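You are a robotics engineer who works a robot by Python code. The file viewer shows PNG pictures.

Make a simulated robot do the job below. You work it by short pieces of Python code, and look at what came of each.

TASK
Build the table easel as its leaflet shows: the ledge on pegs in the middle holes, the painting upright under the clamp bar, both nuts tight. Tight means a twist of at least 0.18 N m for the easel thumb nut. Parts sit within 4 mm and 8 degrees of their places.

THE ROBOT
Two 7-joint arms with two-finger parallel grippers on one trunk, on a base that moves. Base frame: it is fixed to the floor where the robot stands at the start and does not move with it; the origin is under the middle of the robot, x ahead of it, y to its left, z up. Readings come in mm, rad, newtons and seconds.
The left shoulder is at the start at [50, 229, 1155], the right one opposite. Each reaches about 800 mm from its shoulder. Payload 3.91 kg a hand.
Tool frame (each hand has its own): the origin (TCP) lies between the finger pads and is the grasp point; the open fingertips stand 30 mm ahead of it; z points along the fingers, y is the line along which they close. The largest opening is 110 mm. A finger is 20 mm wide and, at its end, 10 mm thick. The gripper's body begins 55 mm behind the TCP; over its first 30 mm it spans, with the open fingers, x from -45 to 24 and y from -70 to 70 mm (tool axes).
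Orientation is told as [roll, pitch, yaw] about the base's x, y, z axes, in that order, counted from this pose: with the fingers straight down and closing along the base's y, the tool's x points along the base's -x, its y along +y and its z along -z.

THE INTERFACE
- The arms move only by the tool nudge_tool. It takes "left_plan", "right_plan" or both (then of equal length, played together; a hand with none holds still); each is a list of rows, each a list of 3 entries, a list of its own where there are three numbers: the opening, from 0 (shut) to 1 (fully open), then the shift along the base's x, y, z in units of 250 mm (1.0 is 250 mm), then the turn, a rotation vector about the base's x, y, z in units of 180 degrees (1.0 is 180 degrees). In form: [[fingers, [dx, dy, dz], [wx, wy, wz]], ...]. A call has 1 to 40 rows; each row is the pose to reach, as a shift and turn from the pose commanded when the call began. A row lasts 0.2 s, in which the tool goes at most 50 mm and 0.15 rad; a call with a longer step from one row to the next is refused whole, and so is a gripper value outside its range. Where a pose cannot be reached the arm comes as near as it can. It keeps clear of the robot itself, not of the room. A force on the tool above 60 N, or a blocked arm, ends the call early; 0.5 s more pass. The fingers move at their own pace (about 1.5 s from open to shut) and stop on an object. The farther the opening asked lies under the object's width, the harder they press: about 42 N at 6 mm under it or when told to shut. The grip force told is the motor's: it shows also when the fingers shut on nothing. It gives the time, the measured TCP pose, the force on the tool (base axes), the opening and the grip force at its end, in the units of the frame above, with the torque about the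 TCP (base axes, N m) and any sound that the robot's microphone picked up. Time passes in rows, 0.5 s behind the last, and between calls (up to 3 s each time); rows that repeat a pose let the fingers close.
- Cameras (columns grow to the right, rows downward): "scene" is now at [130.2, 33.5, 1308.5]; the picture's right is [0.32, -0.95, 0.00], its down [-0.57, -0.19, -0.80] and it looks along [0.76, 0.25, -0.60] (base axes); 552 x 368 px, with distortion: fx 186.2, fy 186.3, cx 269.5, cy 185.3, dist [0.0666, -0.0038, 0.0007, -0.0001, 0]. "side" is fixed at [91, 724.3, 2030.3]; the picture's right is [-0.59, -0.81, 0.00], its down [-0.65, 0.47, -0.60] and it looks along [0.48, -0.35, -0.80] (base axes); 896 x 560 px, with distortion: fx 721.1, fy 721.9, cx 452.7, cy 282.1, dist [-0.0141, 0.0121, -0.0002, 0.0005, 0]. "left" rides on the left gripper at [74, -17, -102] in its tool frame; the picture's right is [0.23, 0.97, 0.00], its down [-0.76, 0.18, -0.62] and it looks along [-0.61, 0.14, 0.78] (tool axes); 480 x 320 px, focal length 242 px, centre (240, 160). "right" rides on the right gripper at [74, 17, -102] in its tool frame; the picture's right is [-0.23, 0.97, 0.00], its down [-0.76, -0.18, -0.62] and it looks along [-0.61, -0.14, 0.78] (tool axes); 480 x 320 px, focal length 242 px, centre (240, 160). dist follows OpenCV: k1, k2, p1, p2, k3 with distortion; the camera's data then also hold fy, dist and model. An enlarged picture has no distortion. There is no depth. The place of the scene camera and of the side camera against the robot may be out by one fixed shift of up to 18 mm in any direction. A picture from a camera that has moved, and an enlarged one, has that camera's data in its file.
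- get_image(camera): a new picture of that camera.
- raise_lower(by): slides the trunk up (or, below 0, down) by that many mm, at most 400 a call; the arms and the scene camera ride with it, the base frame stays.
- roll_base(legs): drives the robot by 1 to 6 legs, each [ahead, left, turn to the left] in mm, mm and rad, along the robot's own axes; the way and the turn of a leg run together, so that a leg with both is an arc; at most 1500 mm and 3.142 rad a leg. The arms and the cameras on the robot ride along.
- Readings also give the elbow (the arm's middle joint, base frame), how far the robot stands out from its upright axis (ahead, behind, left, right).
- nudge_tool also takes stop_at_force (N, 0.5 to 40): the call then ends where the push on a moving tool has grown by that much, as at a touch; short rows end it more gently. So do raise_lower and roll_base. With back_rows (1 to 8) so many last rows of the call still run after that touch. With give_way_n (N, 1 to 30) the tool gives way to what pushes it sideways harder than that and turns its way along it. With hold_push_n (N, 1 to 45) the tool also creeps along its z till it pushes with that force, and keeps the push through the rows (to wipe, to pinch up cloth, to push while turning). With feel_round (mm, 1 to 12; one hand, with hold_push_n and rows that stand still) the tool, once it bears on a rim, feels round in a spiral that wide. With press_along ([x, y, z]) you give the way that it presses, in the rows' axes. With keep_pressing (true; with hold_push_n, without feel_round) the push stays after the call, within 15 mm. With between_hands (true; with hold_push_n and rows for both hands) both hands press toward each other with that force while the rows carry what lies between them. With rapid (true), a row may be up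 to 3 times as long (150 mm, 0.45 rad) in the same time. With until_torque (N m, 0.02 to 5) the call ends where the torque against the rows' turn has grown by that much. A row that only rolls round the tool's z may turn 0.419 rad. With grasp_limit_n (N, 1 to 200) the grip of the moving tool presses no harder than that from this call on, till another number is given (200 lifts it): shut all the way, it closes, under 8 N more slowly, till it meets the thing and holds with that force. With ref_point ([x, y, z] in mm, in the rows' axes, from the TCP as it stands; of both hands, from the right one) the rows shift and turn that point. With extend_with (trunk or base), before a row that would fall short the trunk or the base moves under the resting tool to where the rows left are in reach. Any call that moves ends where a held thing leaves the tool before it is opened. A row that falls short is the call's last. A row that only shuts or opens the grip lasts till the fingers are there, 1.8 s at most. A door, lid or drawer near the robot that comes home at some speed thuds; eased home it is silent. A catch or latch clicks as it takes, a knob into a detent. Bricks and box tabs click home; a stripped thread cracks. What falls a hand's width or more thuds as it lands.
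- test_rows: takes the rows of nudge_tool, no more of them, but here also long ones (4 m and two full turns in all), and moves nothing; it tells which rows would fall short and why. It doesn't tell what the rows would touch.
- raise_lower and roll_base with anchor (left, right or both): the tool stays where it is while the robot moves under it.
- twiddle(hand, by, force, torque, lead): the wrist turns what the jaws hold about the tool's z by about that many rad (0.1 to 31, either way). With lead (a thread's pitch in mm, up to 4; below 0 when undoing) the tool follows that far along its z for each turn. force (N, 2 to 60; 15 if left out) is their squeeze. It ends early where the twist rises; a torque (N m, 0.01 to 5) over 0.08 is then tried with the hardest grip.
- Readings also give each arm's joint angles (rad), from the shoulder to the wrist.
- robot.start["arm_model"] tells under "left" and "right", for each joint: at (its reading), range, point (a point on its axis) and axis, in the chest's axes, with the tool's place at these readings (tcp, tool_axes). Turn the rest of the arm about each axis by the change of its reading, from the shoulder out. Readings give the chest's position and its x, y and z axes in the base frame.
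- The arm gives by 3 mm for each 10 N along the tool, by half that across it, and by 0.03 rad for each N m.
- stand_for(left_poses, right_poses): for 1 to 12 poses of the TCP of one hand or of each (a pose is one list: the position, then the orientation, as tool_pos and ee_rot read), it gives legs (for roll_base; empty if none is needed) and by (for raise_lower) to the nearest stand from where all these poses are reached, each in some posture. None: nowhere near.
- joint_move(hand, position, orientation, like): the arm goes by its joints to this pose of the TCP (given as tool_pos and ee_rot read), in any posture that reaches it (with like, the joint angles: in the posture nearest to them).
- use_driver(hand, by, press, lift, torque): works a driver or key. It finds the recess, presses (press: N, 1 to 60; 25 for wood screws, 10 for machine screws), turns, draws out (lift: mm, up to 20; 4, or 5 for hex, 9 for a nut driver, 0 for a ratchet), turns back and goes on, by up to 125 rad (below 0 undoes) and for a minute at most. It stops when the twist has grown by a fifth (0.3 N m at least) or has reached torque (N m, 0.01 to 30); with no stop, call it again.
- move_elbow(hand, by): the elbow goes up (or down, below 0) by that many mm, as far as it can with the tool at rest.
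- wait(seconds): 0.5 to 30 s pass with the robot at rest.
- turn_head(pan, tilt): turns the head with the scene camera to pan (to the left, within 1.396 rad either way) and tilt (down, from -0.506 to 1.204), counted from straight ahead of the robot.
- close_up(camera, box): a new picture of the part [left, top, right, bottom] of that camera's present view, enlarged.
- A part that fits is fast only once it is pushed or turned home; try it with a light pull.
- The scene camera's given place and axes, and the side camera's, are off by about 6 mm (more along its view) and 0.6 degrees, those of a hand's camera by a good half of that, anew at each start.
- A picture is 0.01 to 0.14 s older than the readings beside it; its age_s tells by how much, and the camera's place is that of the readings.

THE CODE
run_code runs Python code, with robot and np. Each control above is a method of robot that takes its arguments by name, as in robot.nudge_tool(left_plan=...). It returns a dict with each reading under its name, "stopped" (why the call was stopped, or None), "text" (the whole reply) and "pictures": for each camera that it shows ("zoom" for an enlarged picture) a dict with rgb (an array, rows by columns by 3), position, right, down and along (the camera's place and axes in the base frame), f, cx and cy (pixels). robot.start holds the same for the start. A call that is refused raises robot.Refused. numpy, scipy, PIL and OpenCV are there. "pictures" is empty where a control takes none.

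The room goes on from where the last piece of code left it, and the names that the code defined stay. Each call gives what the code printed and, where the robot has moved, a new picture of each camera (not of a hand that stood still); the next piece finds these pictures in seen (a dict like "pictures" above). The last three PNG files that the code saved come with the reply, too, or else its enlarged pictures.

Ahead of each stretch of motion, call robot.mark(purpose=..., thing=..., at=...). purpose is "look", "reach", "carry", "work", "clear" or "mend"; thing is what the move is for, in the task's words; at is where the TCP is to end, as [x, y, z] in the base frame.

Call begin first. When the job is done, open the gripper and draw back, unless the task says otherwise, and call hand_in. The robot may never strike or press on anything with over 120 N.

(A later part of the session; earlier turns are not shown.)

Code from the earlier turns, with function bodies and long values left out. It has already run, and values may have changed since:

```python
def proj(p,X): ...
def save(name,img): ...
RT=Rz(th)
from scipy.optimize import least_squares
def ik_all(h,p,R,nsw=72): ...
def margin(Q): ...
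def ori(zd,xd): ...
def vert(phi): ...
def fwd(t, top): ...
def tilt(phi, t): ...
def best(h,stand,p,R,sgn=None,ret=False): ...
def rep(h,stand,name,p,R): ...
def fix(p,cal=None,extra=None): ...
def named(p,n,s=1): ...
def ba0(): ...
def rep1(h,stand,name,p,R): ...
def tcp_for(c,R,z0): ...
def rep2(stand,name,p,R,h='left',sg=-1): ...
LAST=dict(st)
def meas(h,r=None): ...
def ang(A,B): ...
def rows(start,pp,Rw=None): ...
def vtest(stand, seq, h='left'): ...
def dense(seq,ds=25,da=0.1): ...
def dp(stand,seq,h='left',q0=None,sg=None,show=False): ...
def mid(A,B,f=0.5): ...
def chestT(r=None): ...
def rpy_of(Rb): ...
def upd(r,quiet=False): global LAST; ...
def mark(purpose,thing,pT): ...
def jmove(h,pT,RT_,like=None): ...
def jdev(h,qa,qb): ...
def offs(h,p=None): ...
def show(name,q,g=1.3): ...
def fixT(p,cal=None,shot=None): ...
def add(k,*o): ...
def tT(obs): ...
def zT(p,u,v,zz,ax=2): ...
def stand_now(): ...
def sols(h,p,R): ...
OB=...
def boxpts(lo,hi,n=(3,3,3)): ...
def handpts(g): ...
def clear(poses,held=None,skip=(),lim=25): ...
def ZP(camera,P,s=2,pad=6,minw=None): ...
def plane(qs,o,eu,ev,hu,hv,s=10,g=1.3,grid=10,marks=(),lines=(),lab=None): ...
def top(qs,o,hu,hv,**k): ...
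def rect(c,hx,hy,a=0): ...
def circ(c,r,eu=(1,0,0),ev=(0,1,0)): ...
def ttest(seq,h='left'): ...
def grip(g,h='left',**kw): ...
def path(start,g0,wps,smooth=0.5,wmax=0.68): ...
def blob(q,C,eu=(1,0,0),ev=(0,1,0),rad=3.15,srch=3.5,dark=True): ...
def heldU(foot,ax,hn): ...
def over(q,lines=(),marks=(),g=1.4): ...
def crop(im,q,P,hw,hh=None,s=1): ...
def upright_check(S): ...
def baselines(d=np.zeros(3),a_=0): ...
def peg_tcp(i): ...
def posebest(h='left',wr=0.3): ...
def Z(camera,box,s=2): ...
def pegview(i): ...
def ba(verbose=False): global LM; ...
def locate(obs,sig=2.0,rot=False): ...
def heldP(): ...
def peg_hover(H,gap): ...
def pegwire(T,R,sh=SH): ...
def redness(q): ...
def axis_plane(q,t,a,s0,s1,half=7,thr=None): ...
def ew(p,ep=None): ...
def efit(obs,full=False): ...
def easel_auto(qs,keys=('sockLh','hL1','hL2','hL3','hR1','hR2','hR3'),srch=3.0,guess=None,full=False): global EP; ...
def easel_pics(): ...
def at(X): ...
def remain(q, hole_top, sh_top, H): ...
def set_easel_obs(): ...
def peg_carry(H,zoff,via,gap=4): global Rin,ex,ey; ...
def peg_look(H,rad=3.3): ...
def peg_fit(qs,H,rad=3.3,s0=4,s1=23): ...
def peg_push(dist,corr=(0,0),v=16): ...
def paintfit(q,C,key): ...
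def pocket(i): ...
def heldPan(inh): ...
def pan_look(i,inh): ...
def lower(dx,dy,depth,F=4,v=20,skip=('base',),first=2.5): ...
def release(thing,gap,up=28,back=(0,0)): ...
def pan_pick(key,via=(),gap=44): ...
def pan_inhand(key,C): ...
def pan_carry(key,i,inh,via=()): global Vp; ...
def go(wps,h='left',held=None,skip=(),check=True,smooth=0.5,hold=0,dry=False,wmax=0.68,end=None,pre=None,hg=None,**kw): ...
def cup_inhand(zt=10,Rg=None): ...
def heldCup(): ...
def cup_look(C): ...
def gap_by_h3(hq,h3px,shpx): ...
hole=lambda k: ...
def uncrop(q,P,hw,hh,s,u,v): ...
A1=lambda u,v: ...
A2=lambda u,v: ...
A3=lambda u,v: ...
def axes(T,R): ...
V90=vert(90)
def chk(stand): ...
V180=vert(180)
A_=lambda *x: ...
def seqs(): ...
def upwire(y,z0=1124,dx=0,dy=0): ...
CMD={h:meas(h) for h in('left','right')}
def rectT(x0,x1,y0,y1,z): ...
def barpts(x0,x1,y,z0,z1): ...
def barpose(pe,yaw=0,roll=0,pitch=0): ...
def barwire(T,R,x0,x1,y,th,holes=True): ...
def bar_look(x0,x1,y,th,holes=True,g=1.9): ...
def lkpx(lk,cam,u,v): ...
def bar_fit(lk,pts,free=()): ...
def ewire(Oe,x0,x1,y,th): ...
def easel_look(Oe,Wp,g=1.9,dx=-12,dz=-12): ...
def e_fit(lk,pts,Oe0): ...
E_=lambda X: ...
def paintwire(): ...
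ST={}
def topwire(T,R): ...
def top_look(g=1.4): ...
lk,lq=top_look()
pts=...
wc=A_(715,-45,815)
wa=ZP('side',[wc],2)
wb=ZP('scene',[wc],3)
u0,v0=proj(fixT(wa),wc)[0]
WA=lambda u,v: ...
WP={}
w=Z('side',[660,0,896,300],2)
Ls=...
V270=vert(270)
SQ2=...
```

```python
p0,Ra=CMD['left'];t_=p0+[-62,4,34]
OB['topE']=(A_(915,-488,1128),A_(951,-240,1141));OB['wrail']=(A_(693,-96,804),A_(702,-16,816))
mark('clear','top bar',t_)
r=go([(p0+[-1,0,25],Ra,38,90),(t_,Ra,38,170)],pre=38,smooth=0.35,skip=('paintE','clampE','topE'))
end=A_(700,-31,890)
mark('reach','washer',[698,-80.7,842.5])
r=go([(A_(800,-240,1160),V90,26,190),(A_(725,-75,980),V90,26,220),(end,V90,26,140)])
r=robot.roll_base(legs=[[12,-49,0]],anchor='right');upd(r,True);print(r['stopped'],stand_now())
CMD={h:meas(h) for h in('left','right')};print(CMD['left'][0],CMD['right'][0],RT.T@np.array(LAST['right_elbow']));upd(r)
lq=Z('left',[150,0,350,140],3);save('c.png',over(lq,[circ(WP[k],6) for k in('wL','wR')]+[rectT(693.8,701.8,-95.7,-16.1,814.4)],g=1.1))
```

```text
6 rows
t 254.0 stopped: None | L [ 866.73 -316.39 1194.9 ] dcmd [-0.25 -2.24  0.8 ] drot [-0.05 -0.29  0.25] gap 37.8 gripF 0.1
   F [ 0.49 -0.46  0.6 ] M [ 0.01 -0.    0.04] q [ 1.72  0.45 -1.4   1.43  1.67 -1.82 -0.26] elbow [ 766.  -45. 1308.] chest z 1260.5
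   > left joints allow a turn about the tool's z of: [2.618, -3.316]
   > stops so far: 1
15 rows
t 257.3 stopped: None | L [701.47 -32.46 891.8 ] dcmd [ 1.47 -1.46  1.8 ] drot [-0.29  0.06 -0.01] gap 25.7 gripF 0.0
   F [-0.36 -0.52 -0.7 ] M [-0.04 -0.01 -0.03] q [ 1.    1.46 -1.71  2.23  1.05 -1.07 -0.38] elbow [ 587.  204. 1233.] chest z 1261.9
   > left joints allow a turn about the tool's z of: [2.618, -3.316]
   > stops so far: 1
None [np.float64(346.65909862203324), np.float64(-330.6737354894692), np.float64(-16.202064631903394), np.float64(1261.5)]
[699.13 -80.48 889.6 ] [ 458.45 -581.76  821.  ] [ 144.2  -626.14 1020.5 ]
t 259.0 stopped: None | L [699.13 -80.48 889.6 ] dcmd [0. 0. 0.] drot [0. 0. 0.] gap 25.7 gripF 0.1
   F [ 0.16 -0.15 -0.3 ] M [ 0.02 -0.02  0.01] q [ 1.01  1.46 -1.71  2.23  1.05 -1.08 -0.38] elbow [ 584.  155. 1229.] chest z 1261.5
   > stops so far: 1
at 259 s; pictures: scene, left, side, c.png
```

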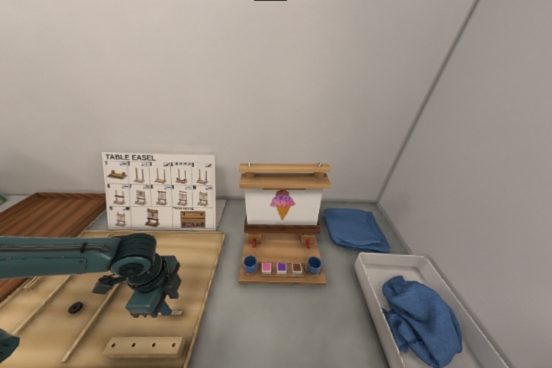

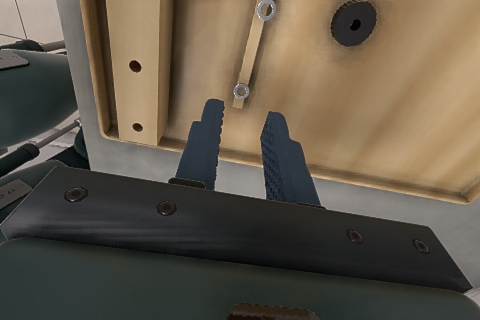

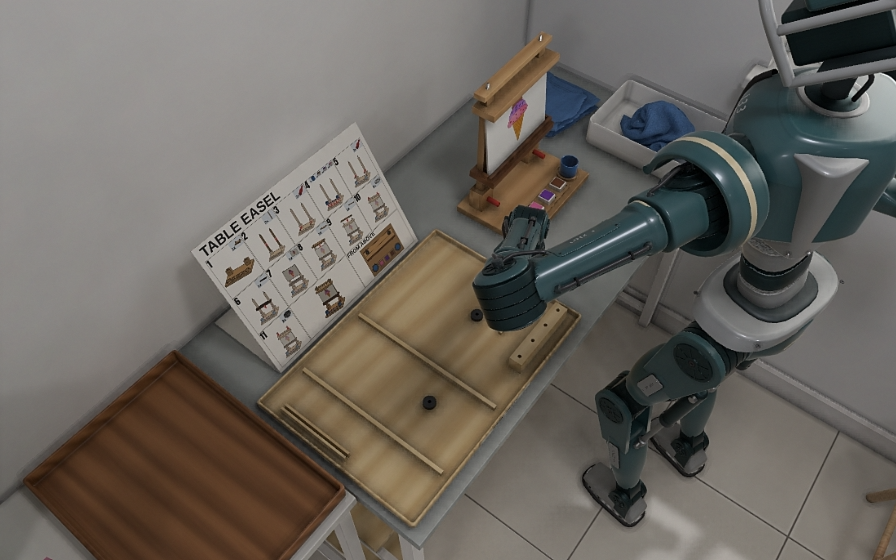

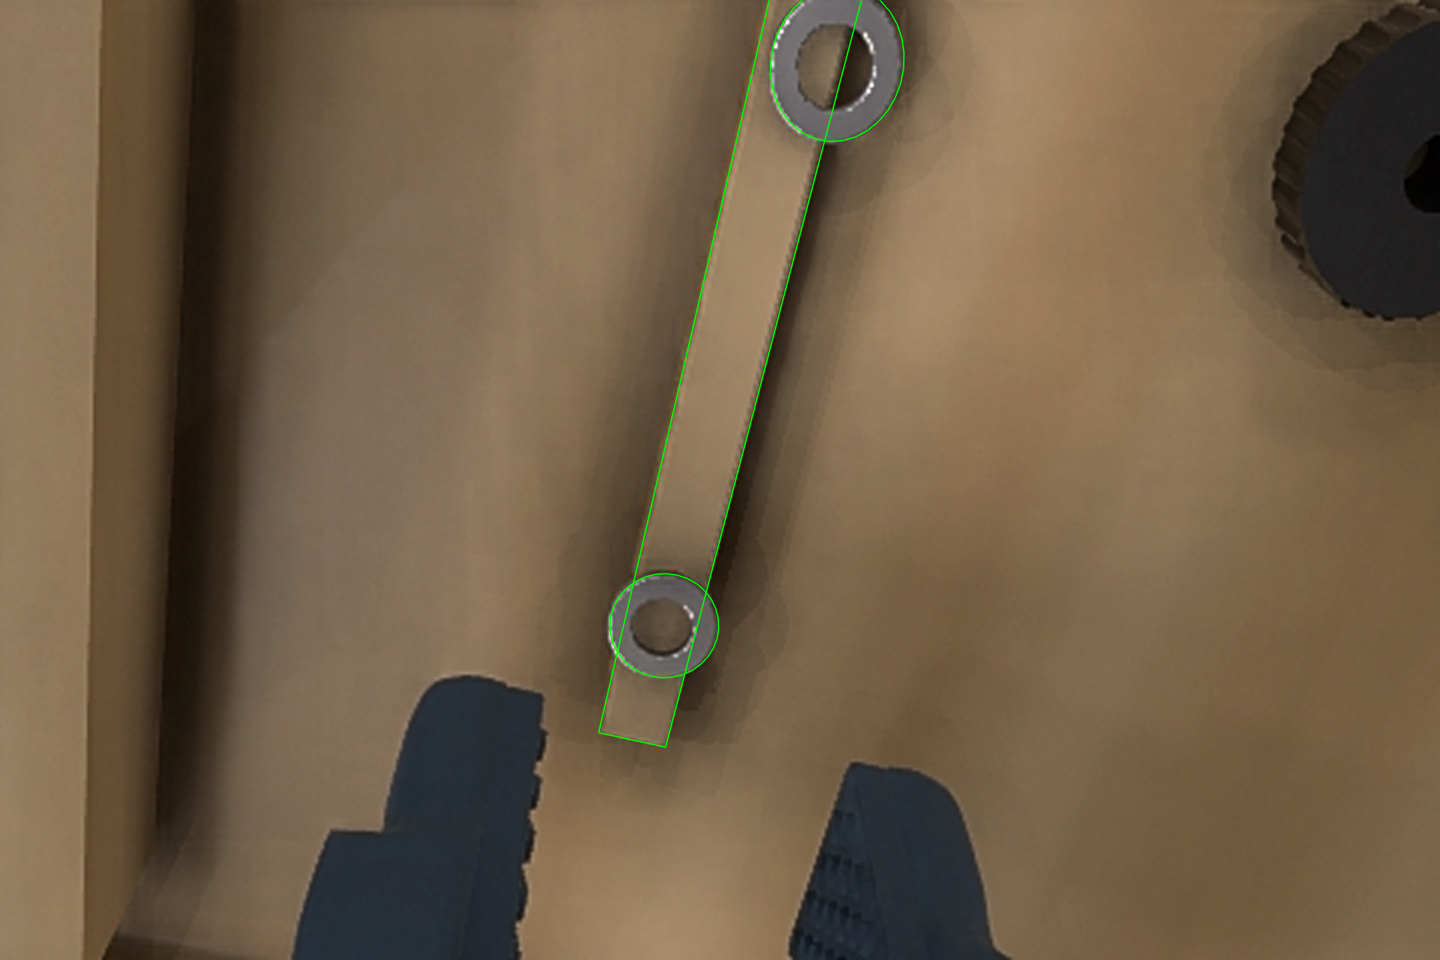

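```python
T,R=locate([(lq,662,626,WP['wR']),(lq,835,66,WP['wL'])],sig=1.0);print(T)
CMD['left']=(T.copy(),V90)
g=A_(697.9,-80.7,842.3)
r=go([(g+[0,0,14],V90,22,75),(g,V90,22,28)],hold=1,skip=('wrail',),smooth=0.4)
lq=Z('left',[195,60,305,150],3);save('c.png',over(lq,[circ(WP[k],6) for k in('wL','wR')]+[rectT(693.8,701.8,-95.7,-16.1,814.4)],g=1.1))
wb=ZP('scene',[WP['wR']],3);save('b.png',crop(over(wb,[],g=1.2),wb,WP['wR'],250,200,2.5))
ts=ZP('side',[ew([0,95,1150]),ew([0,-95,1150]),ew([0,95,1110])],2);tc=ZP('scene',[ew([0,95,1160]),ew([0,-95,1160]),ew([0,95,1100]),ew([0,-95,1100])],3)
```

```text
locate [0.14 0.1  0.16] res mm [ 0.04  0.03 -0.03 -0.03]
[699.27 -80.38 889.76]
near: {'tray': (7.3, 6, (-10, 11, 30))}
8 rows
t 260.6 stopped: None | L [698.11 -81.11 842.7 ] dcmd [ 0.21 -0.41  0.4 ] drot [-0.29  0.06 -0.01] gap 21.8 gripF 0.1
   F [-0.16  0.15 -0.2 ] M [0.   0.01 0.  ] q [ 0.92  1.37 -1.75  2.12  0.96 -0.98 -0.34] elbow [ 604.  144. 1209.] chest z 1260.3
   > left joints allow a turn about the tool's z of: [2.618, -3.316]
   > stops so far: 1
at 261 s; pictures: scene, left, side, c.png, b.png
```

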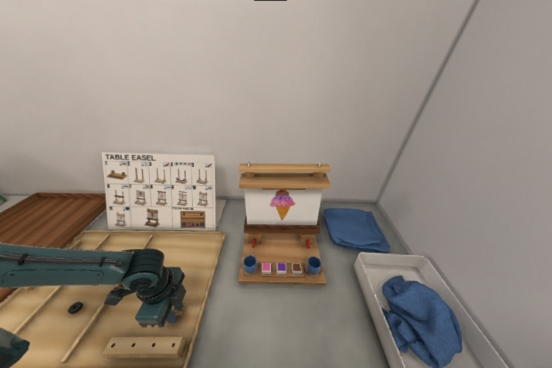

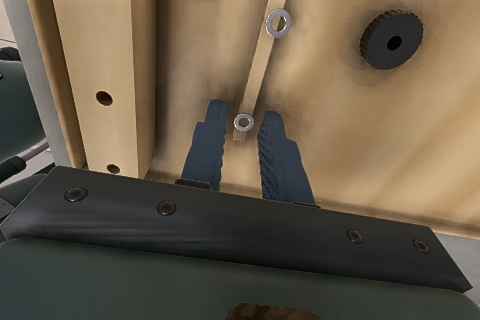

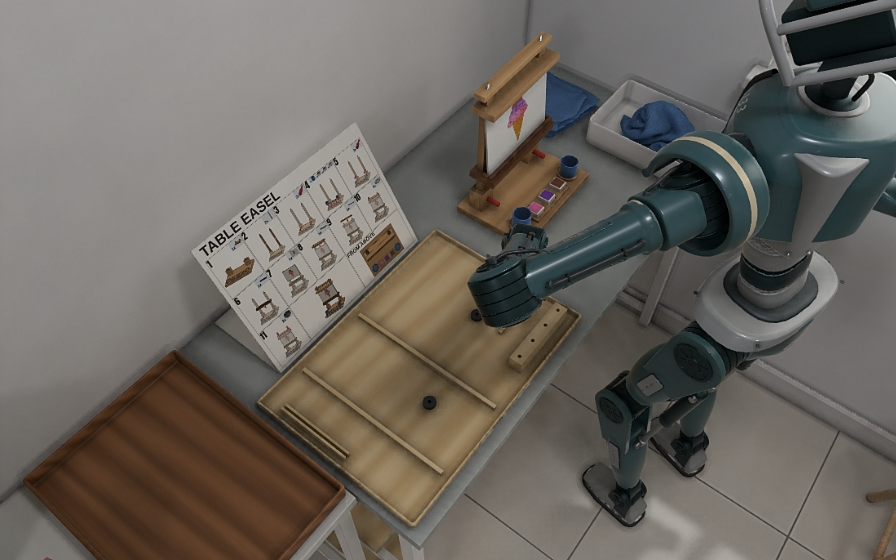

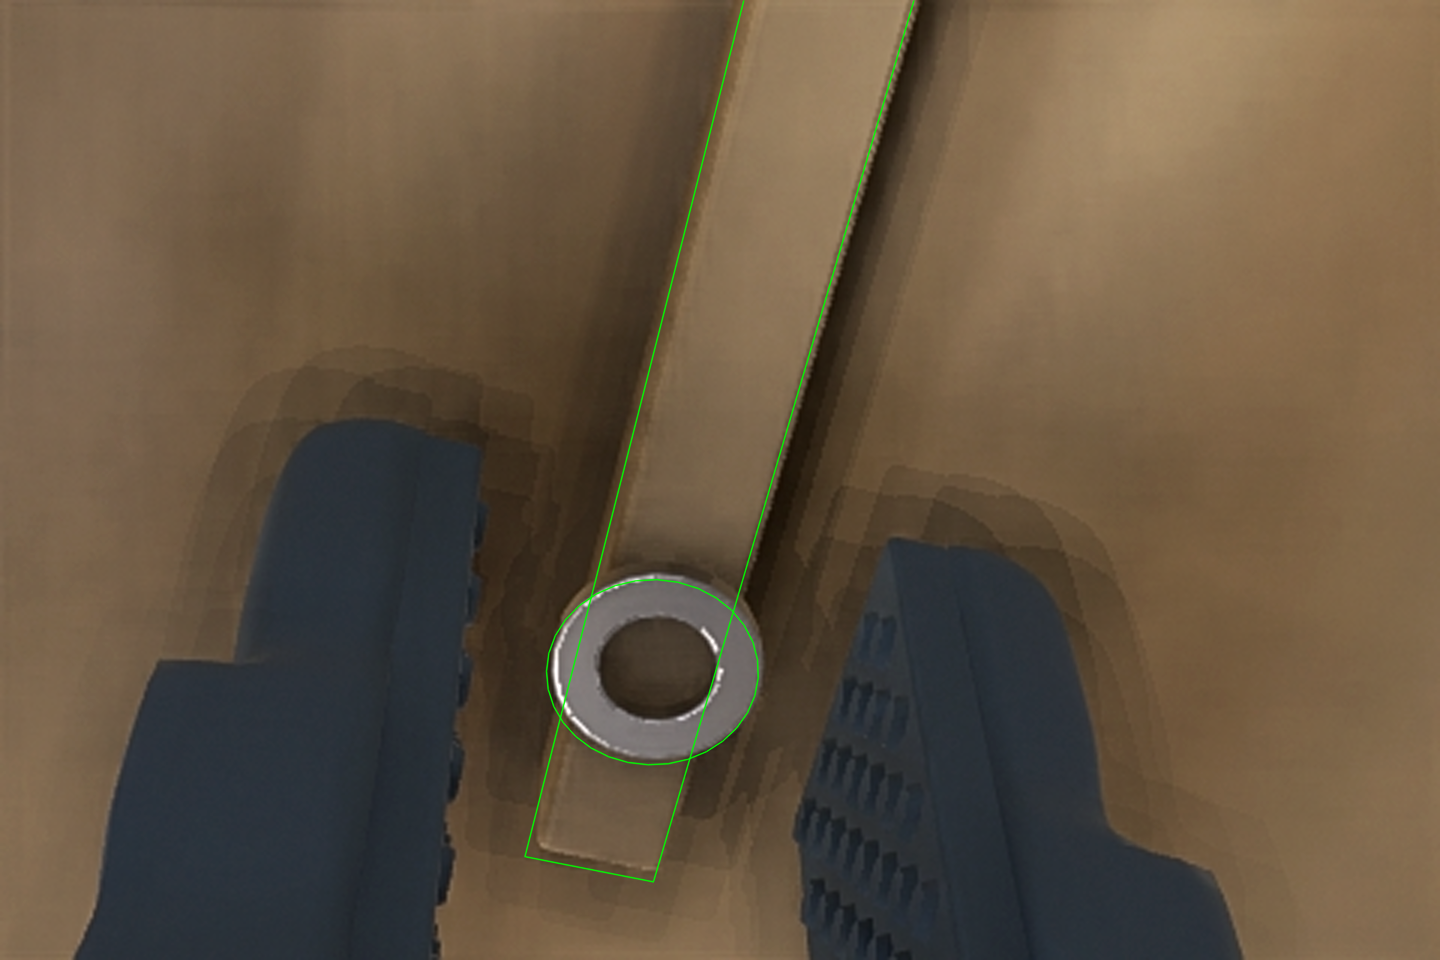

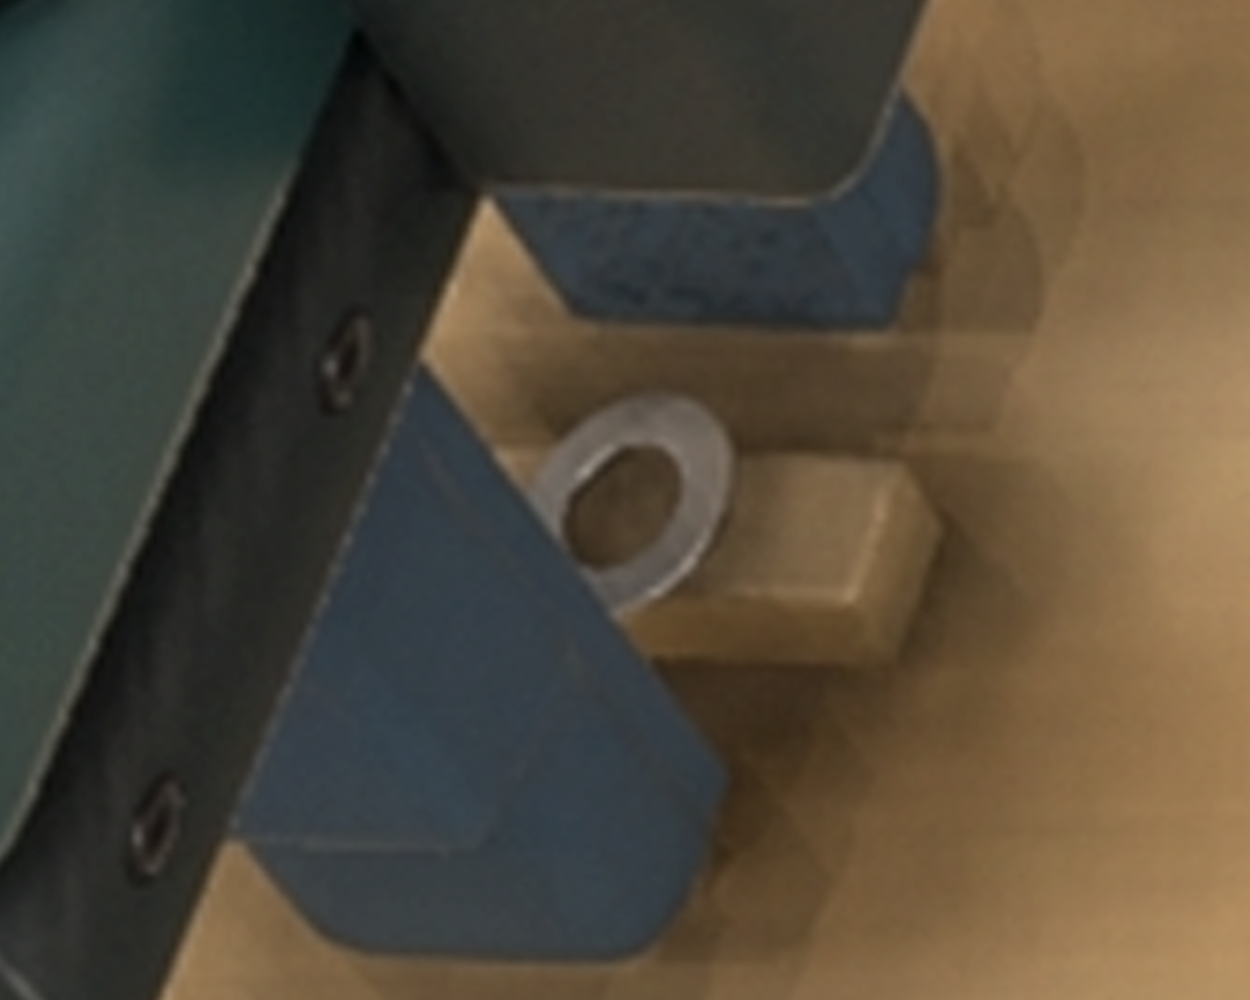

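```python
r=grip(0,grasp_limit_n=12)
lq=Z('left',[205,90,285,143],3);save('c.png',over(lq,[circ(WP['wR'],6),circ(WP['wR'],3.3)],g=1.1))
wb=ZP('scene',[WP['wR']],3);save('b.png',crop(over(wb,[],g=1.2),wb,WP['wR'],250,200,2.5))
save('a.png',np.hstack([crop(over(ts,[],g=1.4),ts,ew([0,s*95,1145]),110,110,4) for s in(1,-1)]+[]))
save('d.png',np.hstack([crop(over(tc,[],g=1.4),tc,ew([0,s*95,1145]),110,110,4) for s in(1,-1)]+[]))
```

```text
t 261.8 stopped: None | L [698.14 -81.02 842.6 ] dcmd [ 0.24 -0.32  0.3 ] drot [-0.17  0.06  0.1 ] gap 11.6 gripF 7.7
   F [ 0.3 -0.4 -1.1] M [ 0.02  0.01 -0.02] q [ 0.92  1.37 -1.75  2.12  0.96 -0.98 -0.34] elbow [ 604.  144. 1209.] chest z 1260.3
   > left joints allow a turn about the tool's z of: [2.618, -3.316]
   > stops so far: 1
at 262 s; pictures: scene, left, side, b.png, a.png, d.png
```

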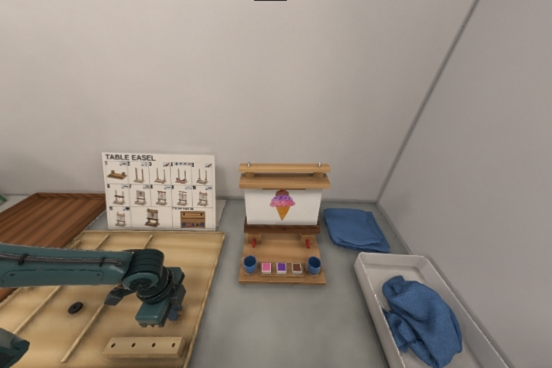

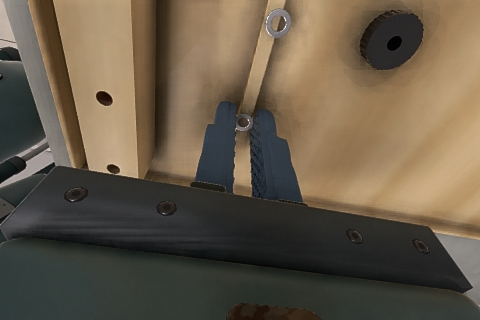

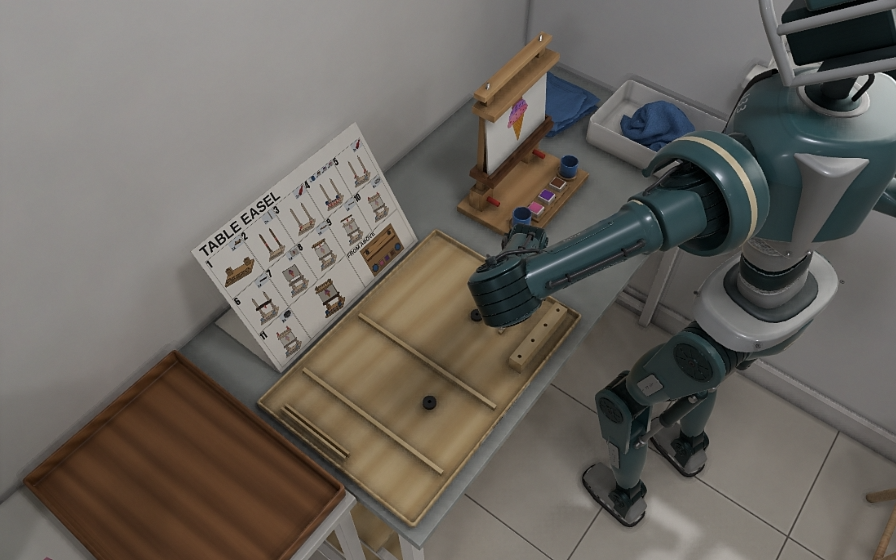

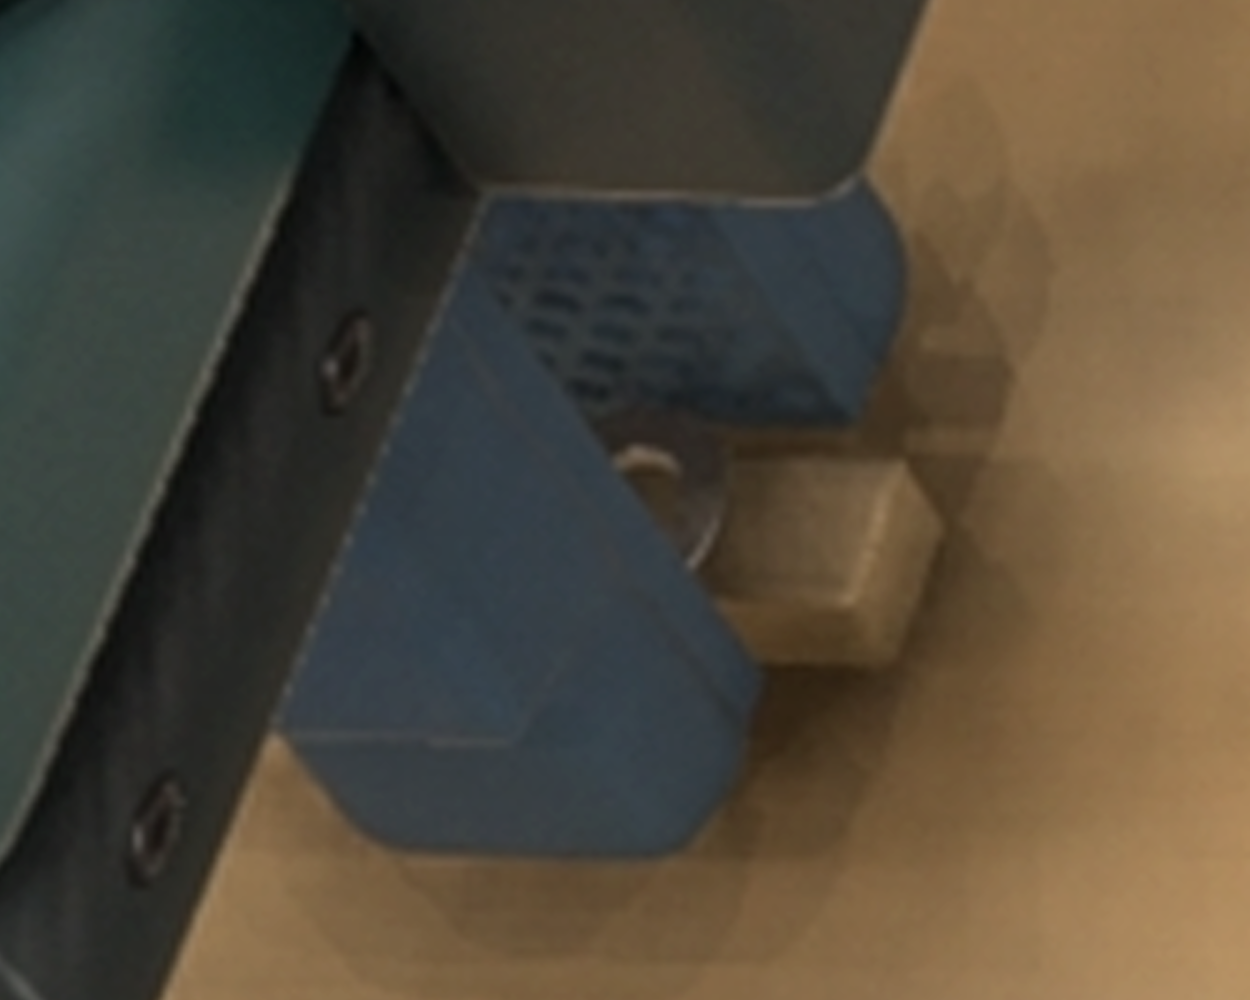

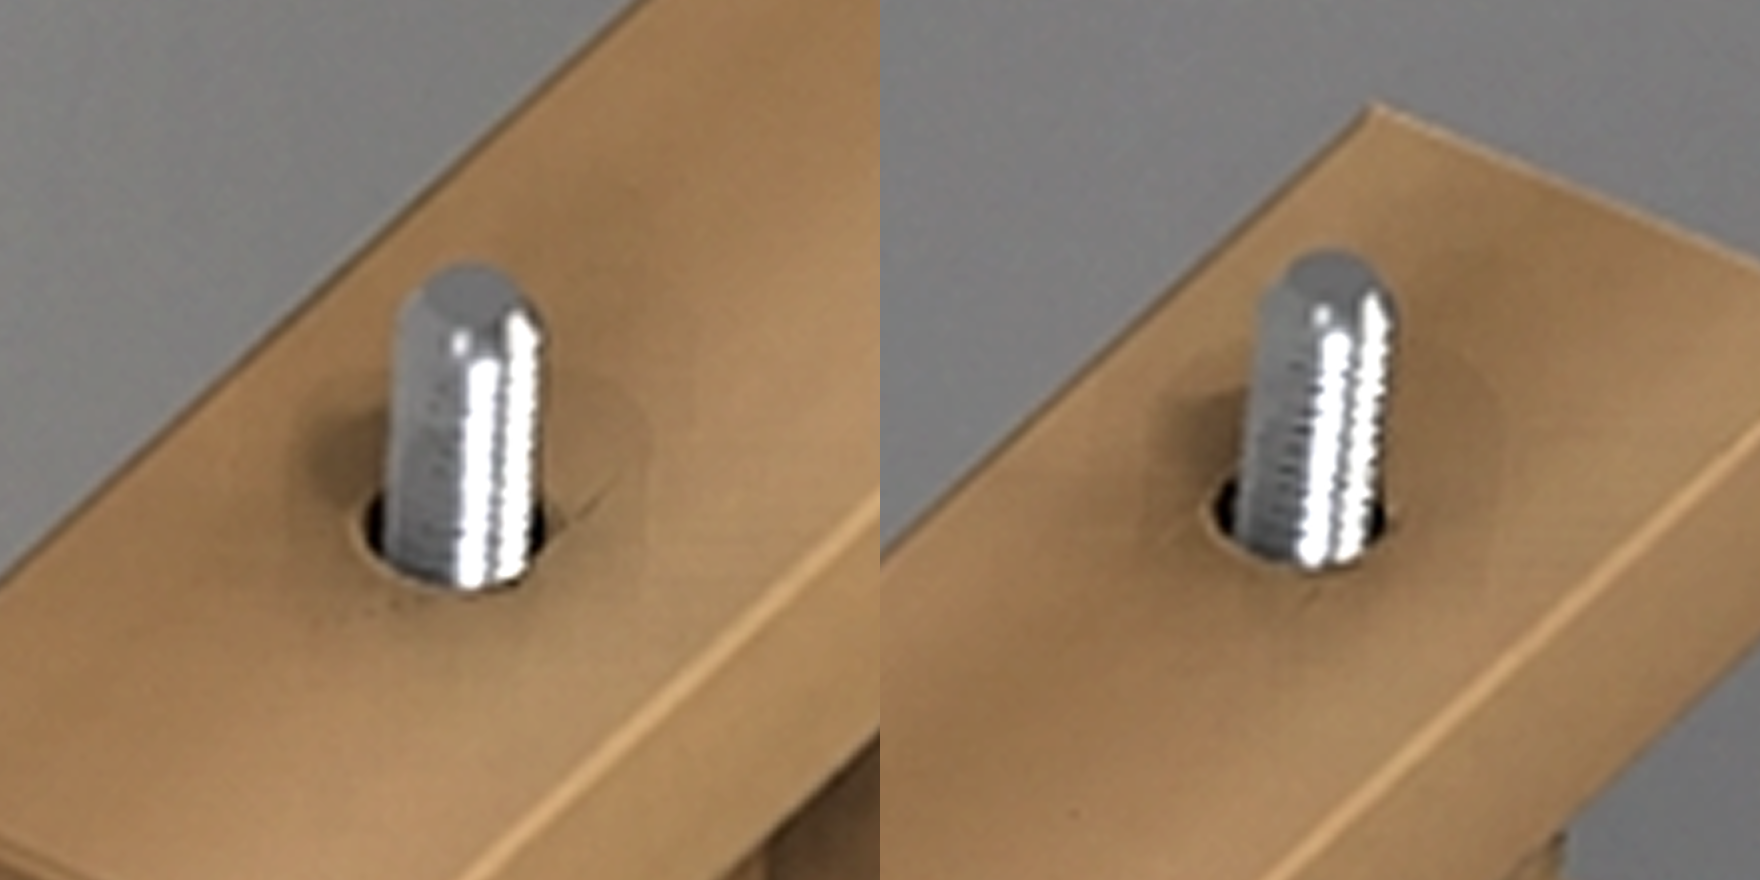

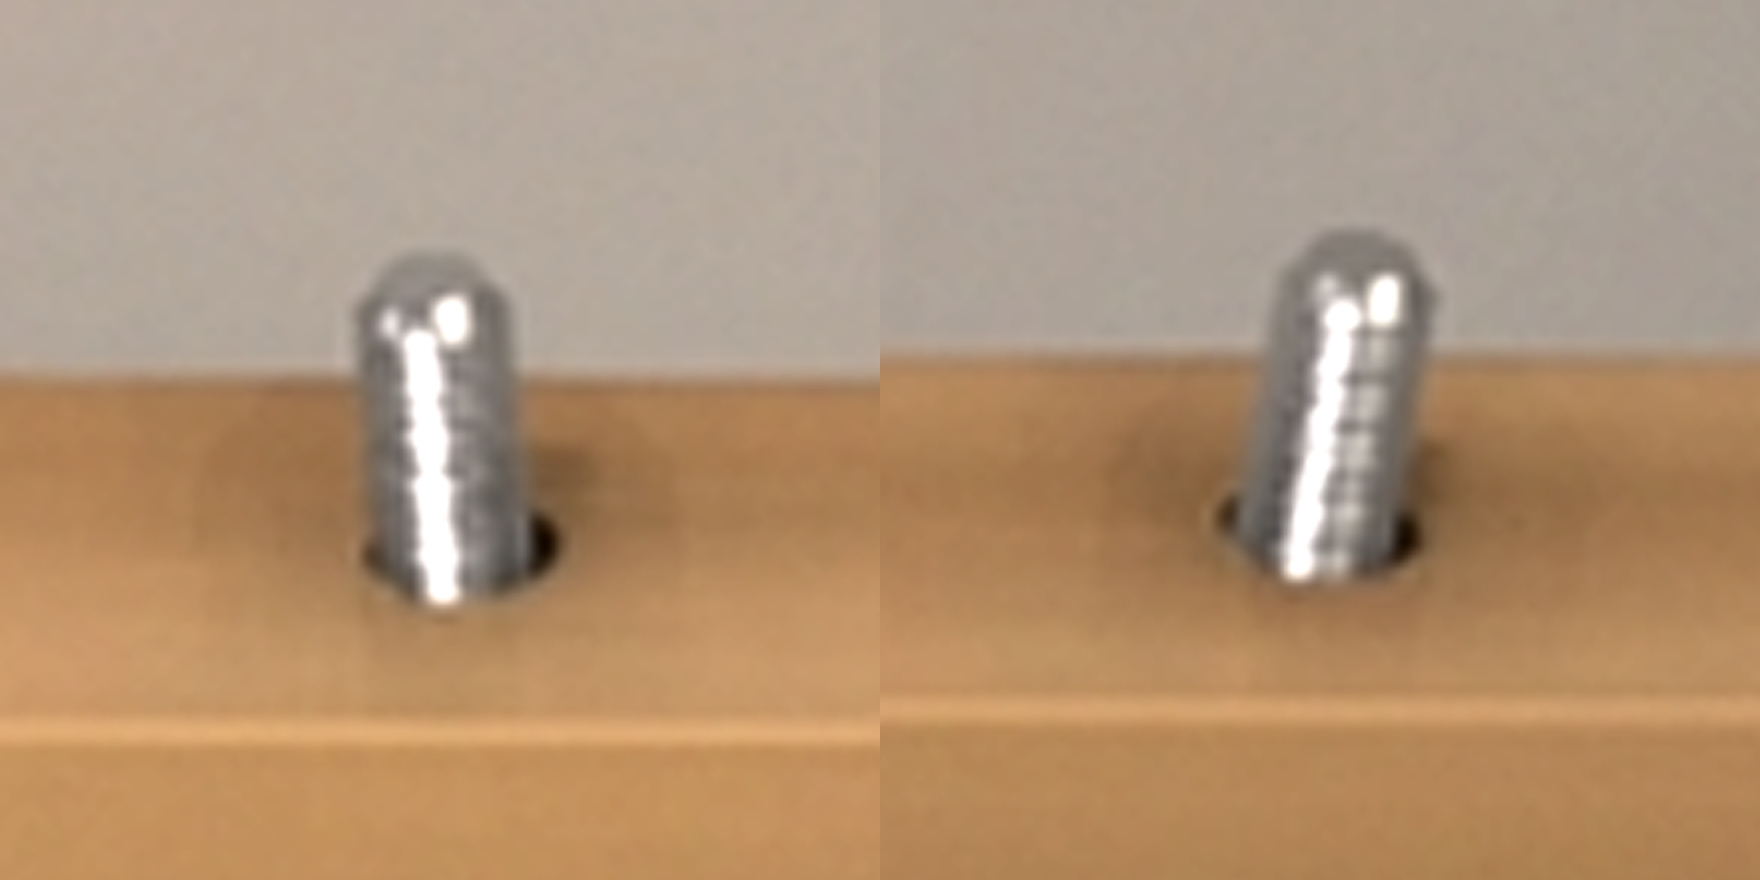

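```python
def px(q,P,hw,hh,s,u,v):
    u0,v0=proj(fixT(q),np.array(P,float))[0];return q,u0+u/s-hw,v0+v/s-hh
for k,s,(s_,c_) in(('Lt',1,((468,290),(433,272))),('Rt',-1,((452,275),(478,248)))):
    P_=ew([0,s*95,1145]);X,e=tT([px(ts,P_,110,110,4,*s_),px(tc,P_,110,110,4,*c_)]);ST[k]=X;print(k,X,E_(X),e)
uv,Pb,rr,e=blob(lq,WP['wR'],(1,0,0),(0,1,0),rad=3.3,srch=1.0);T,R=lq['tool'];WI=R.T@(Pb-T);print(WI,rr,e)
Rn=V90;hov=ST['Rt']+[-0.9,0,4.0]-Rn@(WI+[0,0,1.6]);print(hov)
p0=CMD['left'][0].copy()
wps=[(p0+[0,0,35],Rn,None,70),(A_(735,-170,1010),Rn,None,200),(A_(820,-370,1175),Rn,None,230),(hov+[-45,30,15],Rn,None,170),(hov+[-5,3,9],Rn,None,90),(hov,Rn,None,25)]
mark('carry','washer',hov-[0,0,13])
r=go(wps,hg=12,skip=('table','tray','wrail'),hold=2)
def w_look(S):
    lq=Z('left',[205,90,285,143],3);T,R=lq['tool'];Wc=T+R@WI
    L=[circ(Wc,3.3),circ(S,1.9),circ(S-[0,0,1.6],3)];fing=[np.array([T+R@[x,y,30] for x,y in((-10,-5.8),(10,-5.8),(10,5.8),(-10,5.8),(-10,-5.8))])]
    save('c.png',np.hstack([over(lq,L,g=1.2)[200:900,250:1200],over(lq,[],g=1.2)[200:900,250:1200]]))
    sa=ZP('side',[S],2);sc=ZP('scene',[S],3)
    save('a.png',np.hstack([crop(over(sa,L+fing,g=1.5),sa,S,115,115,4),crop(over(sc,L+fing,g=1.4),sc,S,115,115,4)]))
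    return lq,sa,sc
lq,sa,sc=w_look(ST['Rt'])
```

```text
Lt [ 929.78 -269.58 1152.56] [  -0.75   94.69 1152.56] [0.1 0.1]
Rt [ 935.41 -459.42 1152.84] [   0.47  -95.23 1152.84] [0.1 0.1]
[ 0.5  -0.04 26.26] 3.356395265140914 0.01789761487693875
[ 934.55 -459.92 1184.7 ]
near: {'upR': (2.7, 22, (-10, 6, 30))}
25 rows
t 266.9 stopped: None | L [ 933.32 -459.19 1184.6 ] dcmd [-1.23  0.74 -0.1 ] drot [-0.17  0.06  0.1 ] gap 11.6 gripF 8.1
   F [-0.35  0.94  0.9 ] M [-0.02 -0.04 -0.01] q [ 1.73 -0.01 -1.44  0.64  1.56 -1.78 -0.63] elbow [ 746. -235. 1312.] chest z 1259.5
   > left joints allow a turn about the tool's z of: [2.269, -3.665]
   > stops so far: 1
at 267 s; pictures: scene, left, side, c.png, a.png
```

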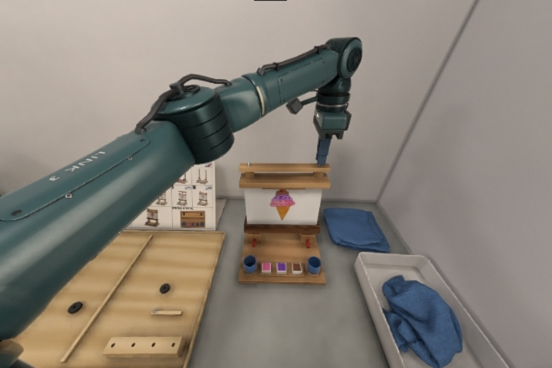

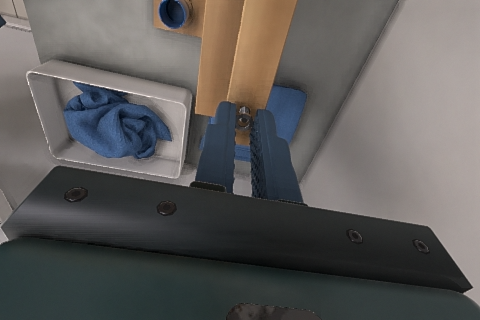

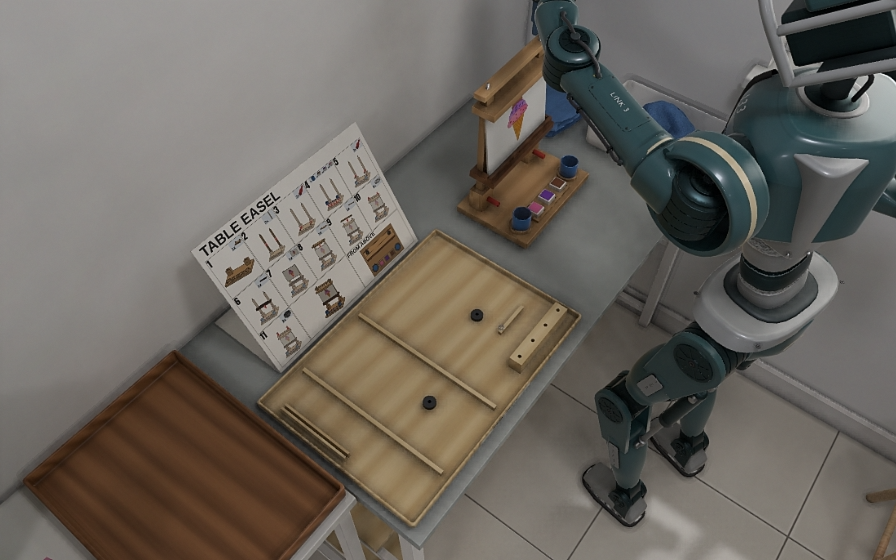

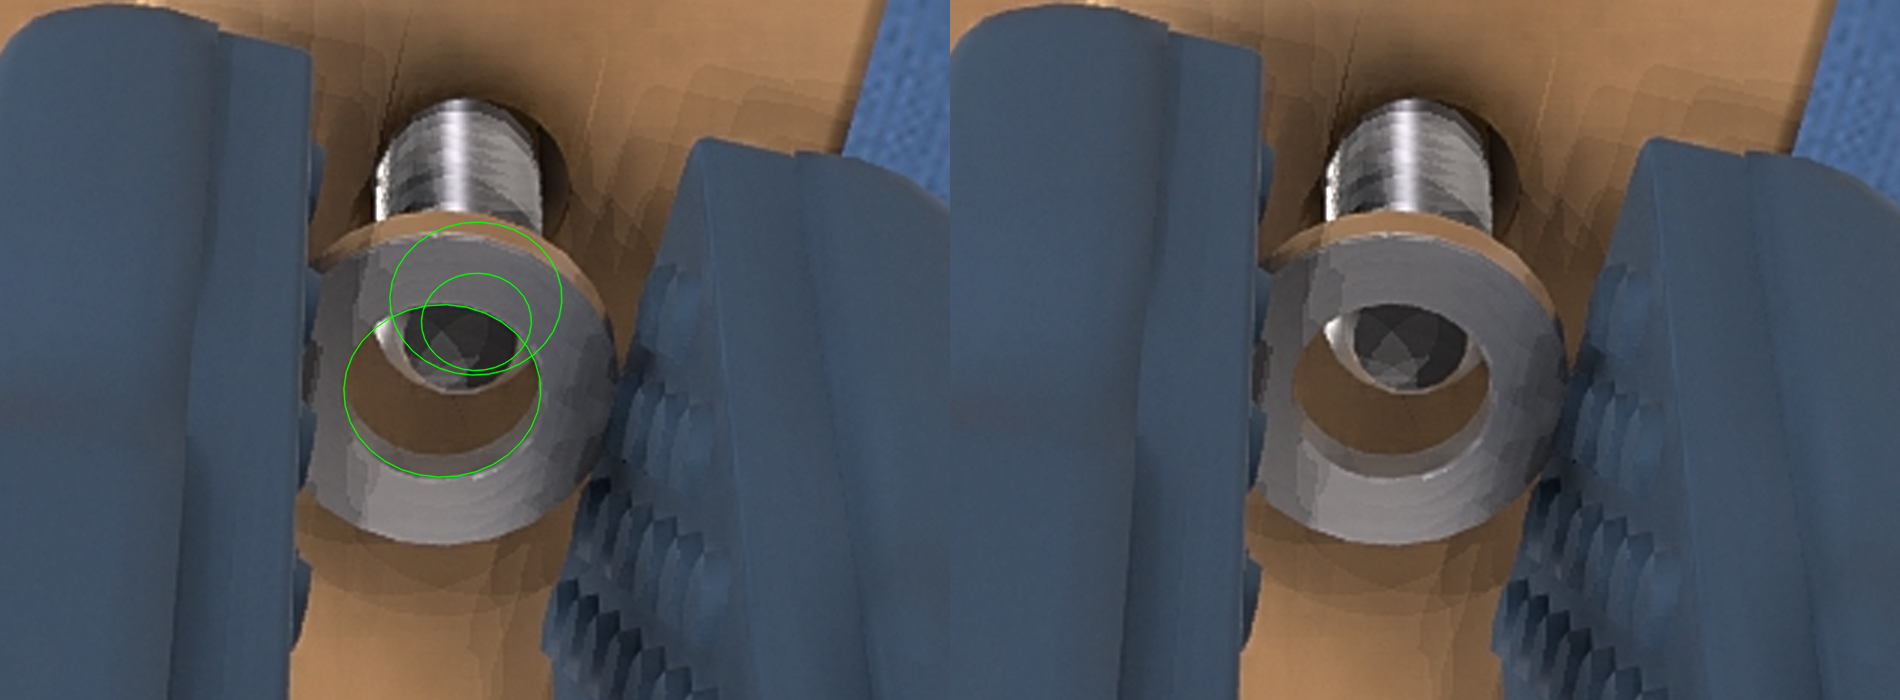

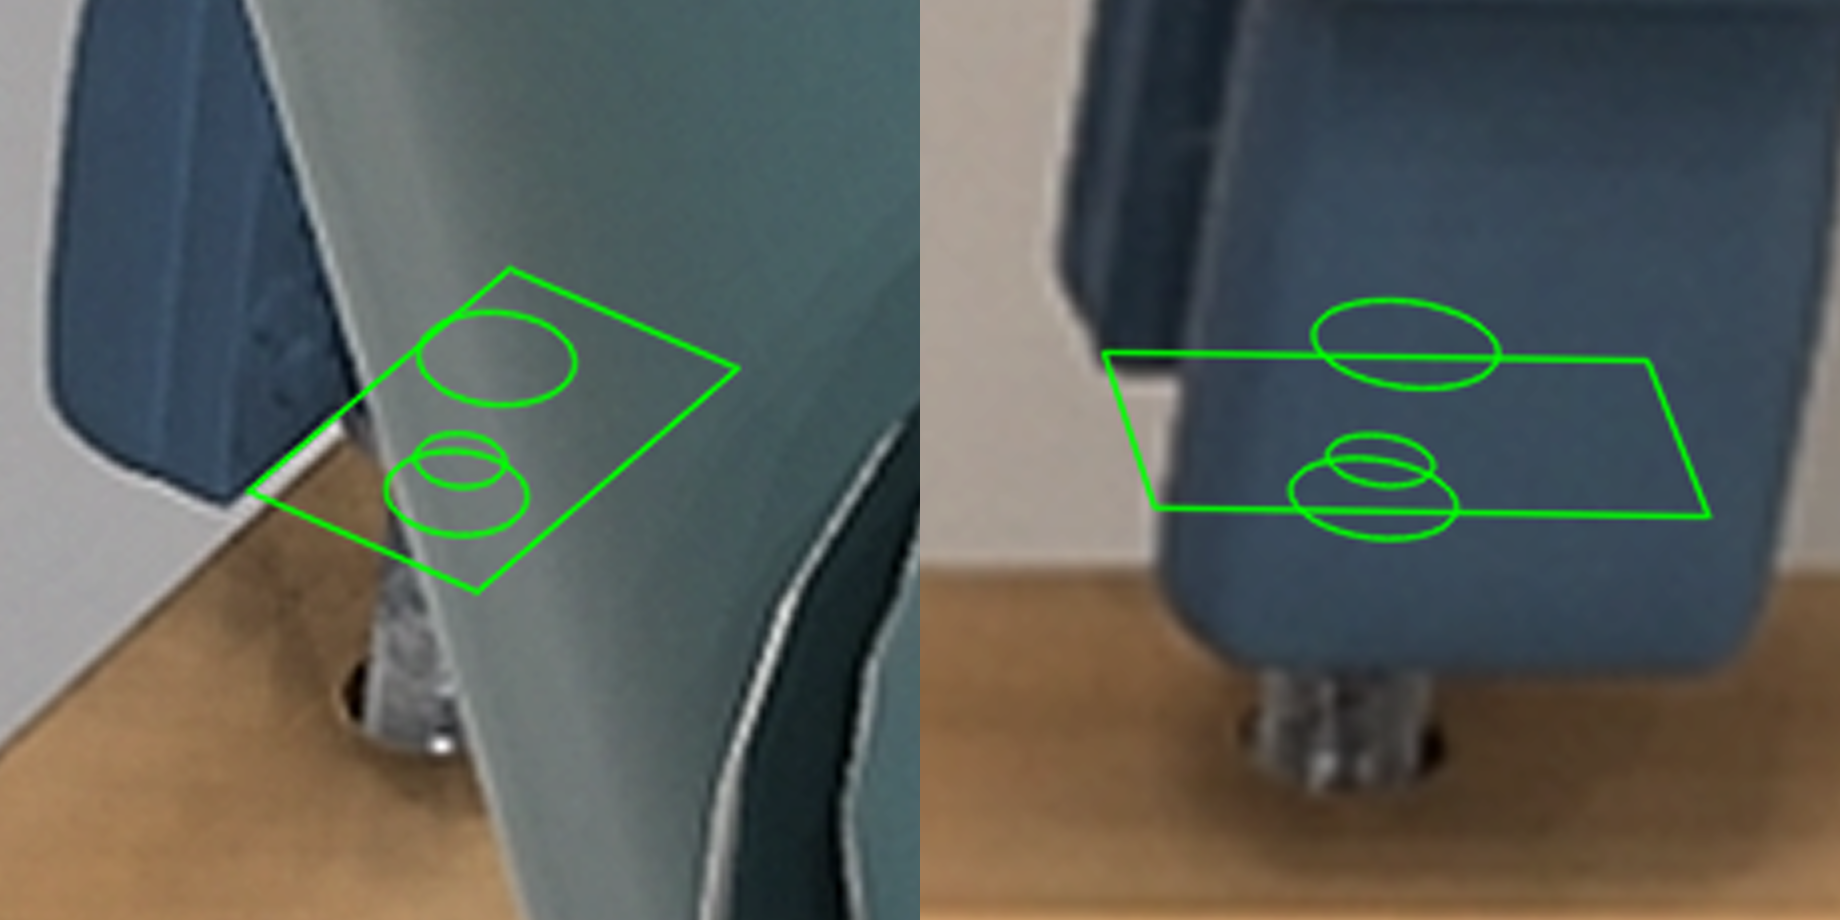

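```python
def solve_tool(hand_obs,fix_obs,sig=2.0):
    """hand_obs: [(q,u,v,Pworld)], fix_obs: [((q,u,v),Ptool)] -> true tool position"""
    T,R=posebest()
    def res(x):
        r=[x/sig]
        for q,u,v,P in hand_obs:
            f=fixT(q,shot={q['shot']:np.r_[0,0,0,T+x-q['tool'][0]]});r.append((proj(f,P)[0]-[u,v])*np.linalg.norm(P-f['position'])/f['f']/0.12)
        for (q,u,v),Pt in fix_obs:
            f=fixT(q);P=T+x+R@np.array(Pt,float);r.append((proj(f,P)[0]-[u,v])*np.linalg.norm(P-f['position'])/f['f']/0.3)
        return np.concatenate(r)
    s=least_squares(res,np.zeros(3));print('shift',s.x,'res',np.round(s.fun[3:],1));return T+s.x,R
S_=ST['Rt']
T,R=solve_tool([(lq,711,542,S_)],[(px(sc,S_,115,115,4,188,375),(10,5.8,30)),(px(sa,S_,115,115,4,224,503),(10,5.8,30))])
Wb=T+R@(WI+[0,0,1.6]);print('washer bottom minus stud tip',Wb-S_)
```

```text
shift [ 0.55  0.13 -1.18] res [-0.3 -0.9 -1.9 -0.3  1.4  1.3]
washer bottom minus stud tip [-0.74  0.3   2.79]
at 267 s; pictures: none, as the robot has not moved
```

```python
p0,Rn=CMD['left'];c_=A_(0.6,-0.3,0)
r=go([(p0+c_-[0,0,1.2],Rn,None,6),(p0+c_-[0,0,11.3],Rn,None,14)],smooth=0.2,check=False,skip=tuple(OB),stop_at_force=2.5)
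print('went down',p0[2]-CMD['left'][0][2])
lq,sa,sc=w_look(S_)
```

```text
6 rows
t 268.4 stopped: None | L [ 935.8  -460.65 1173.3 ] dcmd [ 0.65 -0.43 -0.1 ] drot [-0.17  0.06  0.1 ] gap 11.6 gripF 7.4
   F [-0.43  0.65  0.3 ] M [0.02 0.01 0.  ] q [ 1.71 -0.01 -1.44  0.64  1.55 -1.76 -0.63] elbow [ 748. -235. 1305.] chest z 1259.5
   > left joints allow a turn about the tool's z of: [2.269, -3.491]
   > stops so far: 1
went down 11.299999999999727
Traceback (most recent call last):
  File "code159", line 4, in <module>
    lq,sa,sc=w_look(S_)
             ~~~~~~^^^^
  File "code157", line 12, in w_look
    lq=Z('left',[205,90,285,143],3);T,R=lq['tool'];Wc=T+R@WI
  File "code50", line 7, in Z
    q=_Z(camera,box,s)
  File "code27", line 12, in Z
    p=zoom(camera,box);q=sc(p,s);q['name']=camera
                         ~~^^^^^
TypeError: 'dict' object is not callable
at 268 s; pictures: scene, left, side, 682_zoom.png
```

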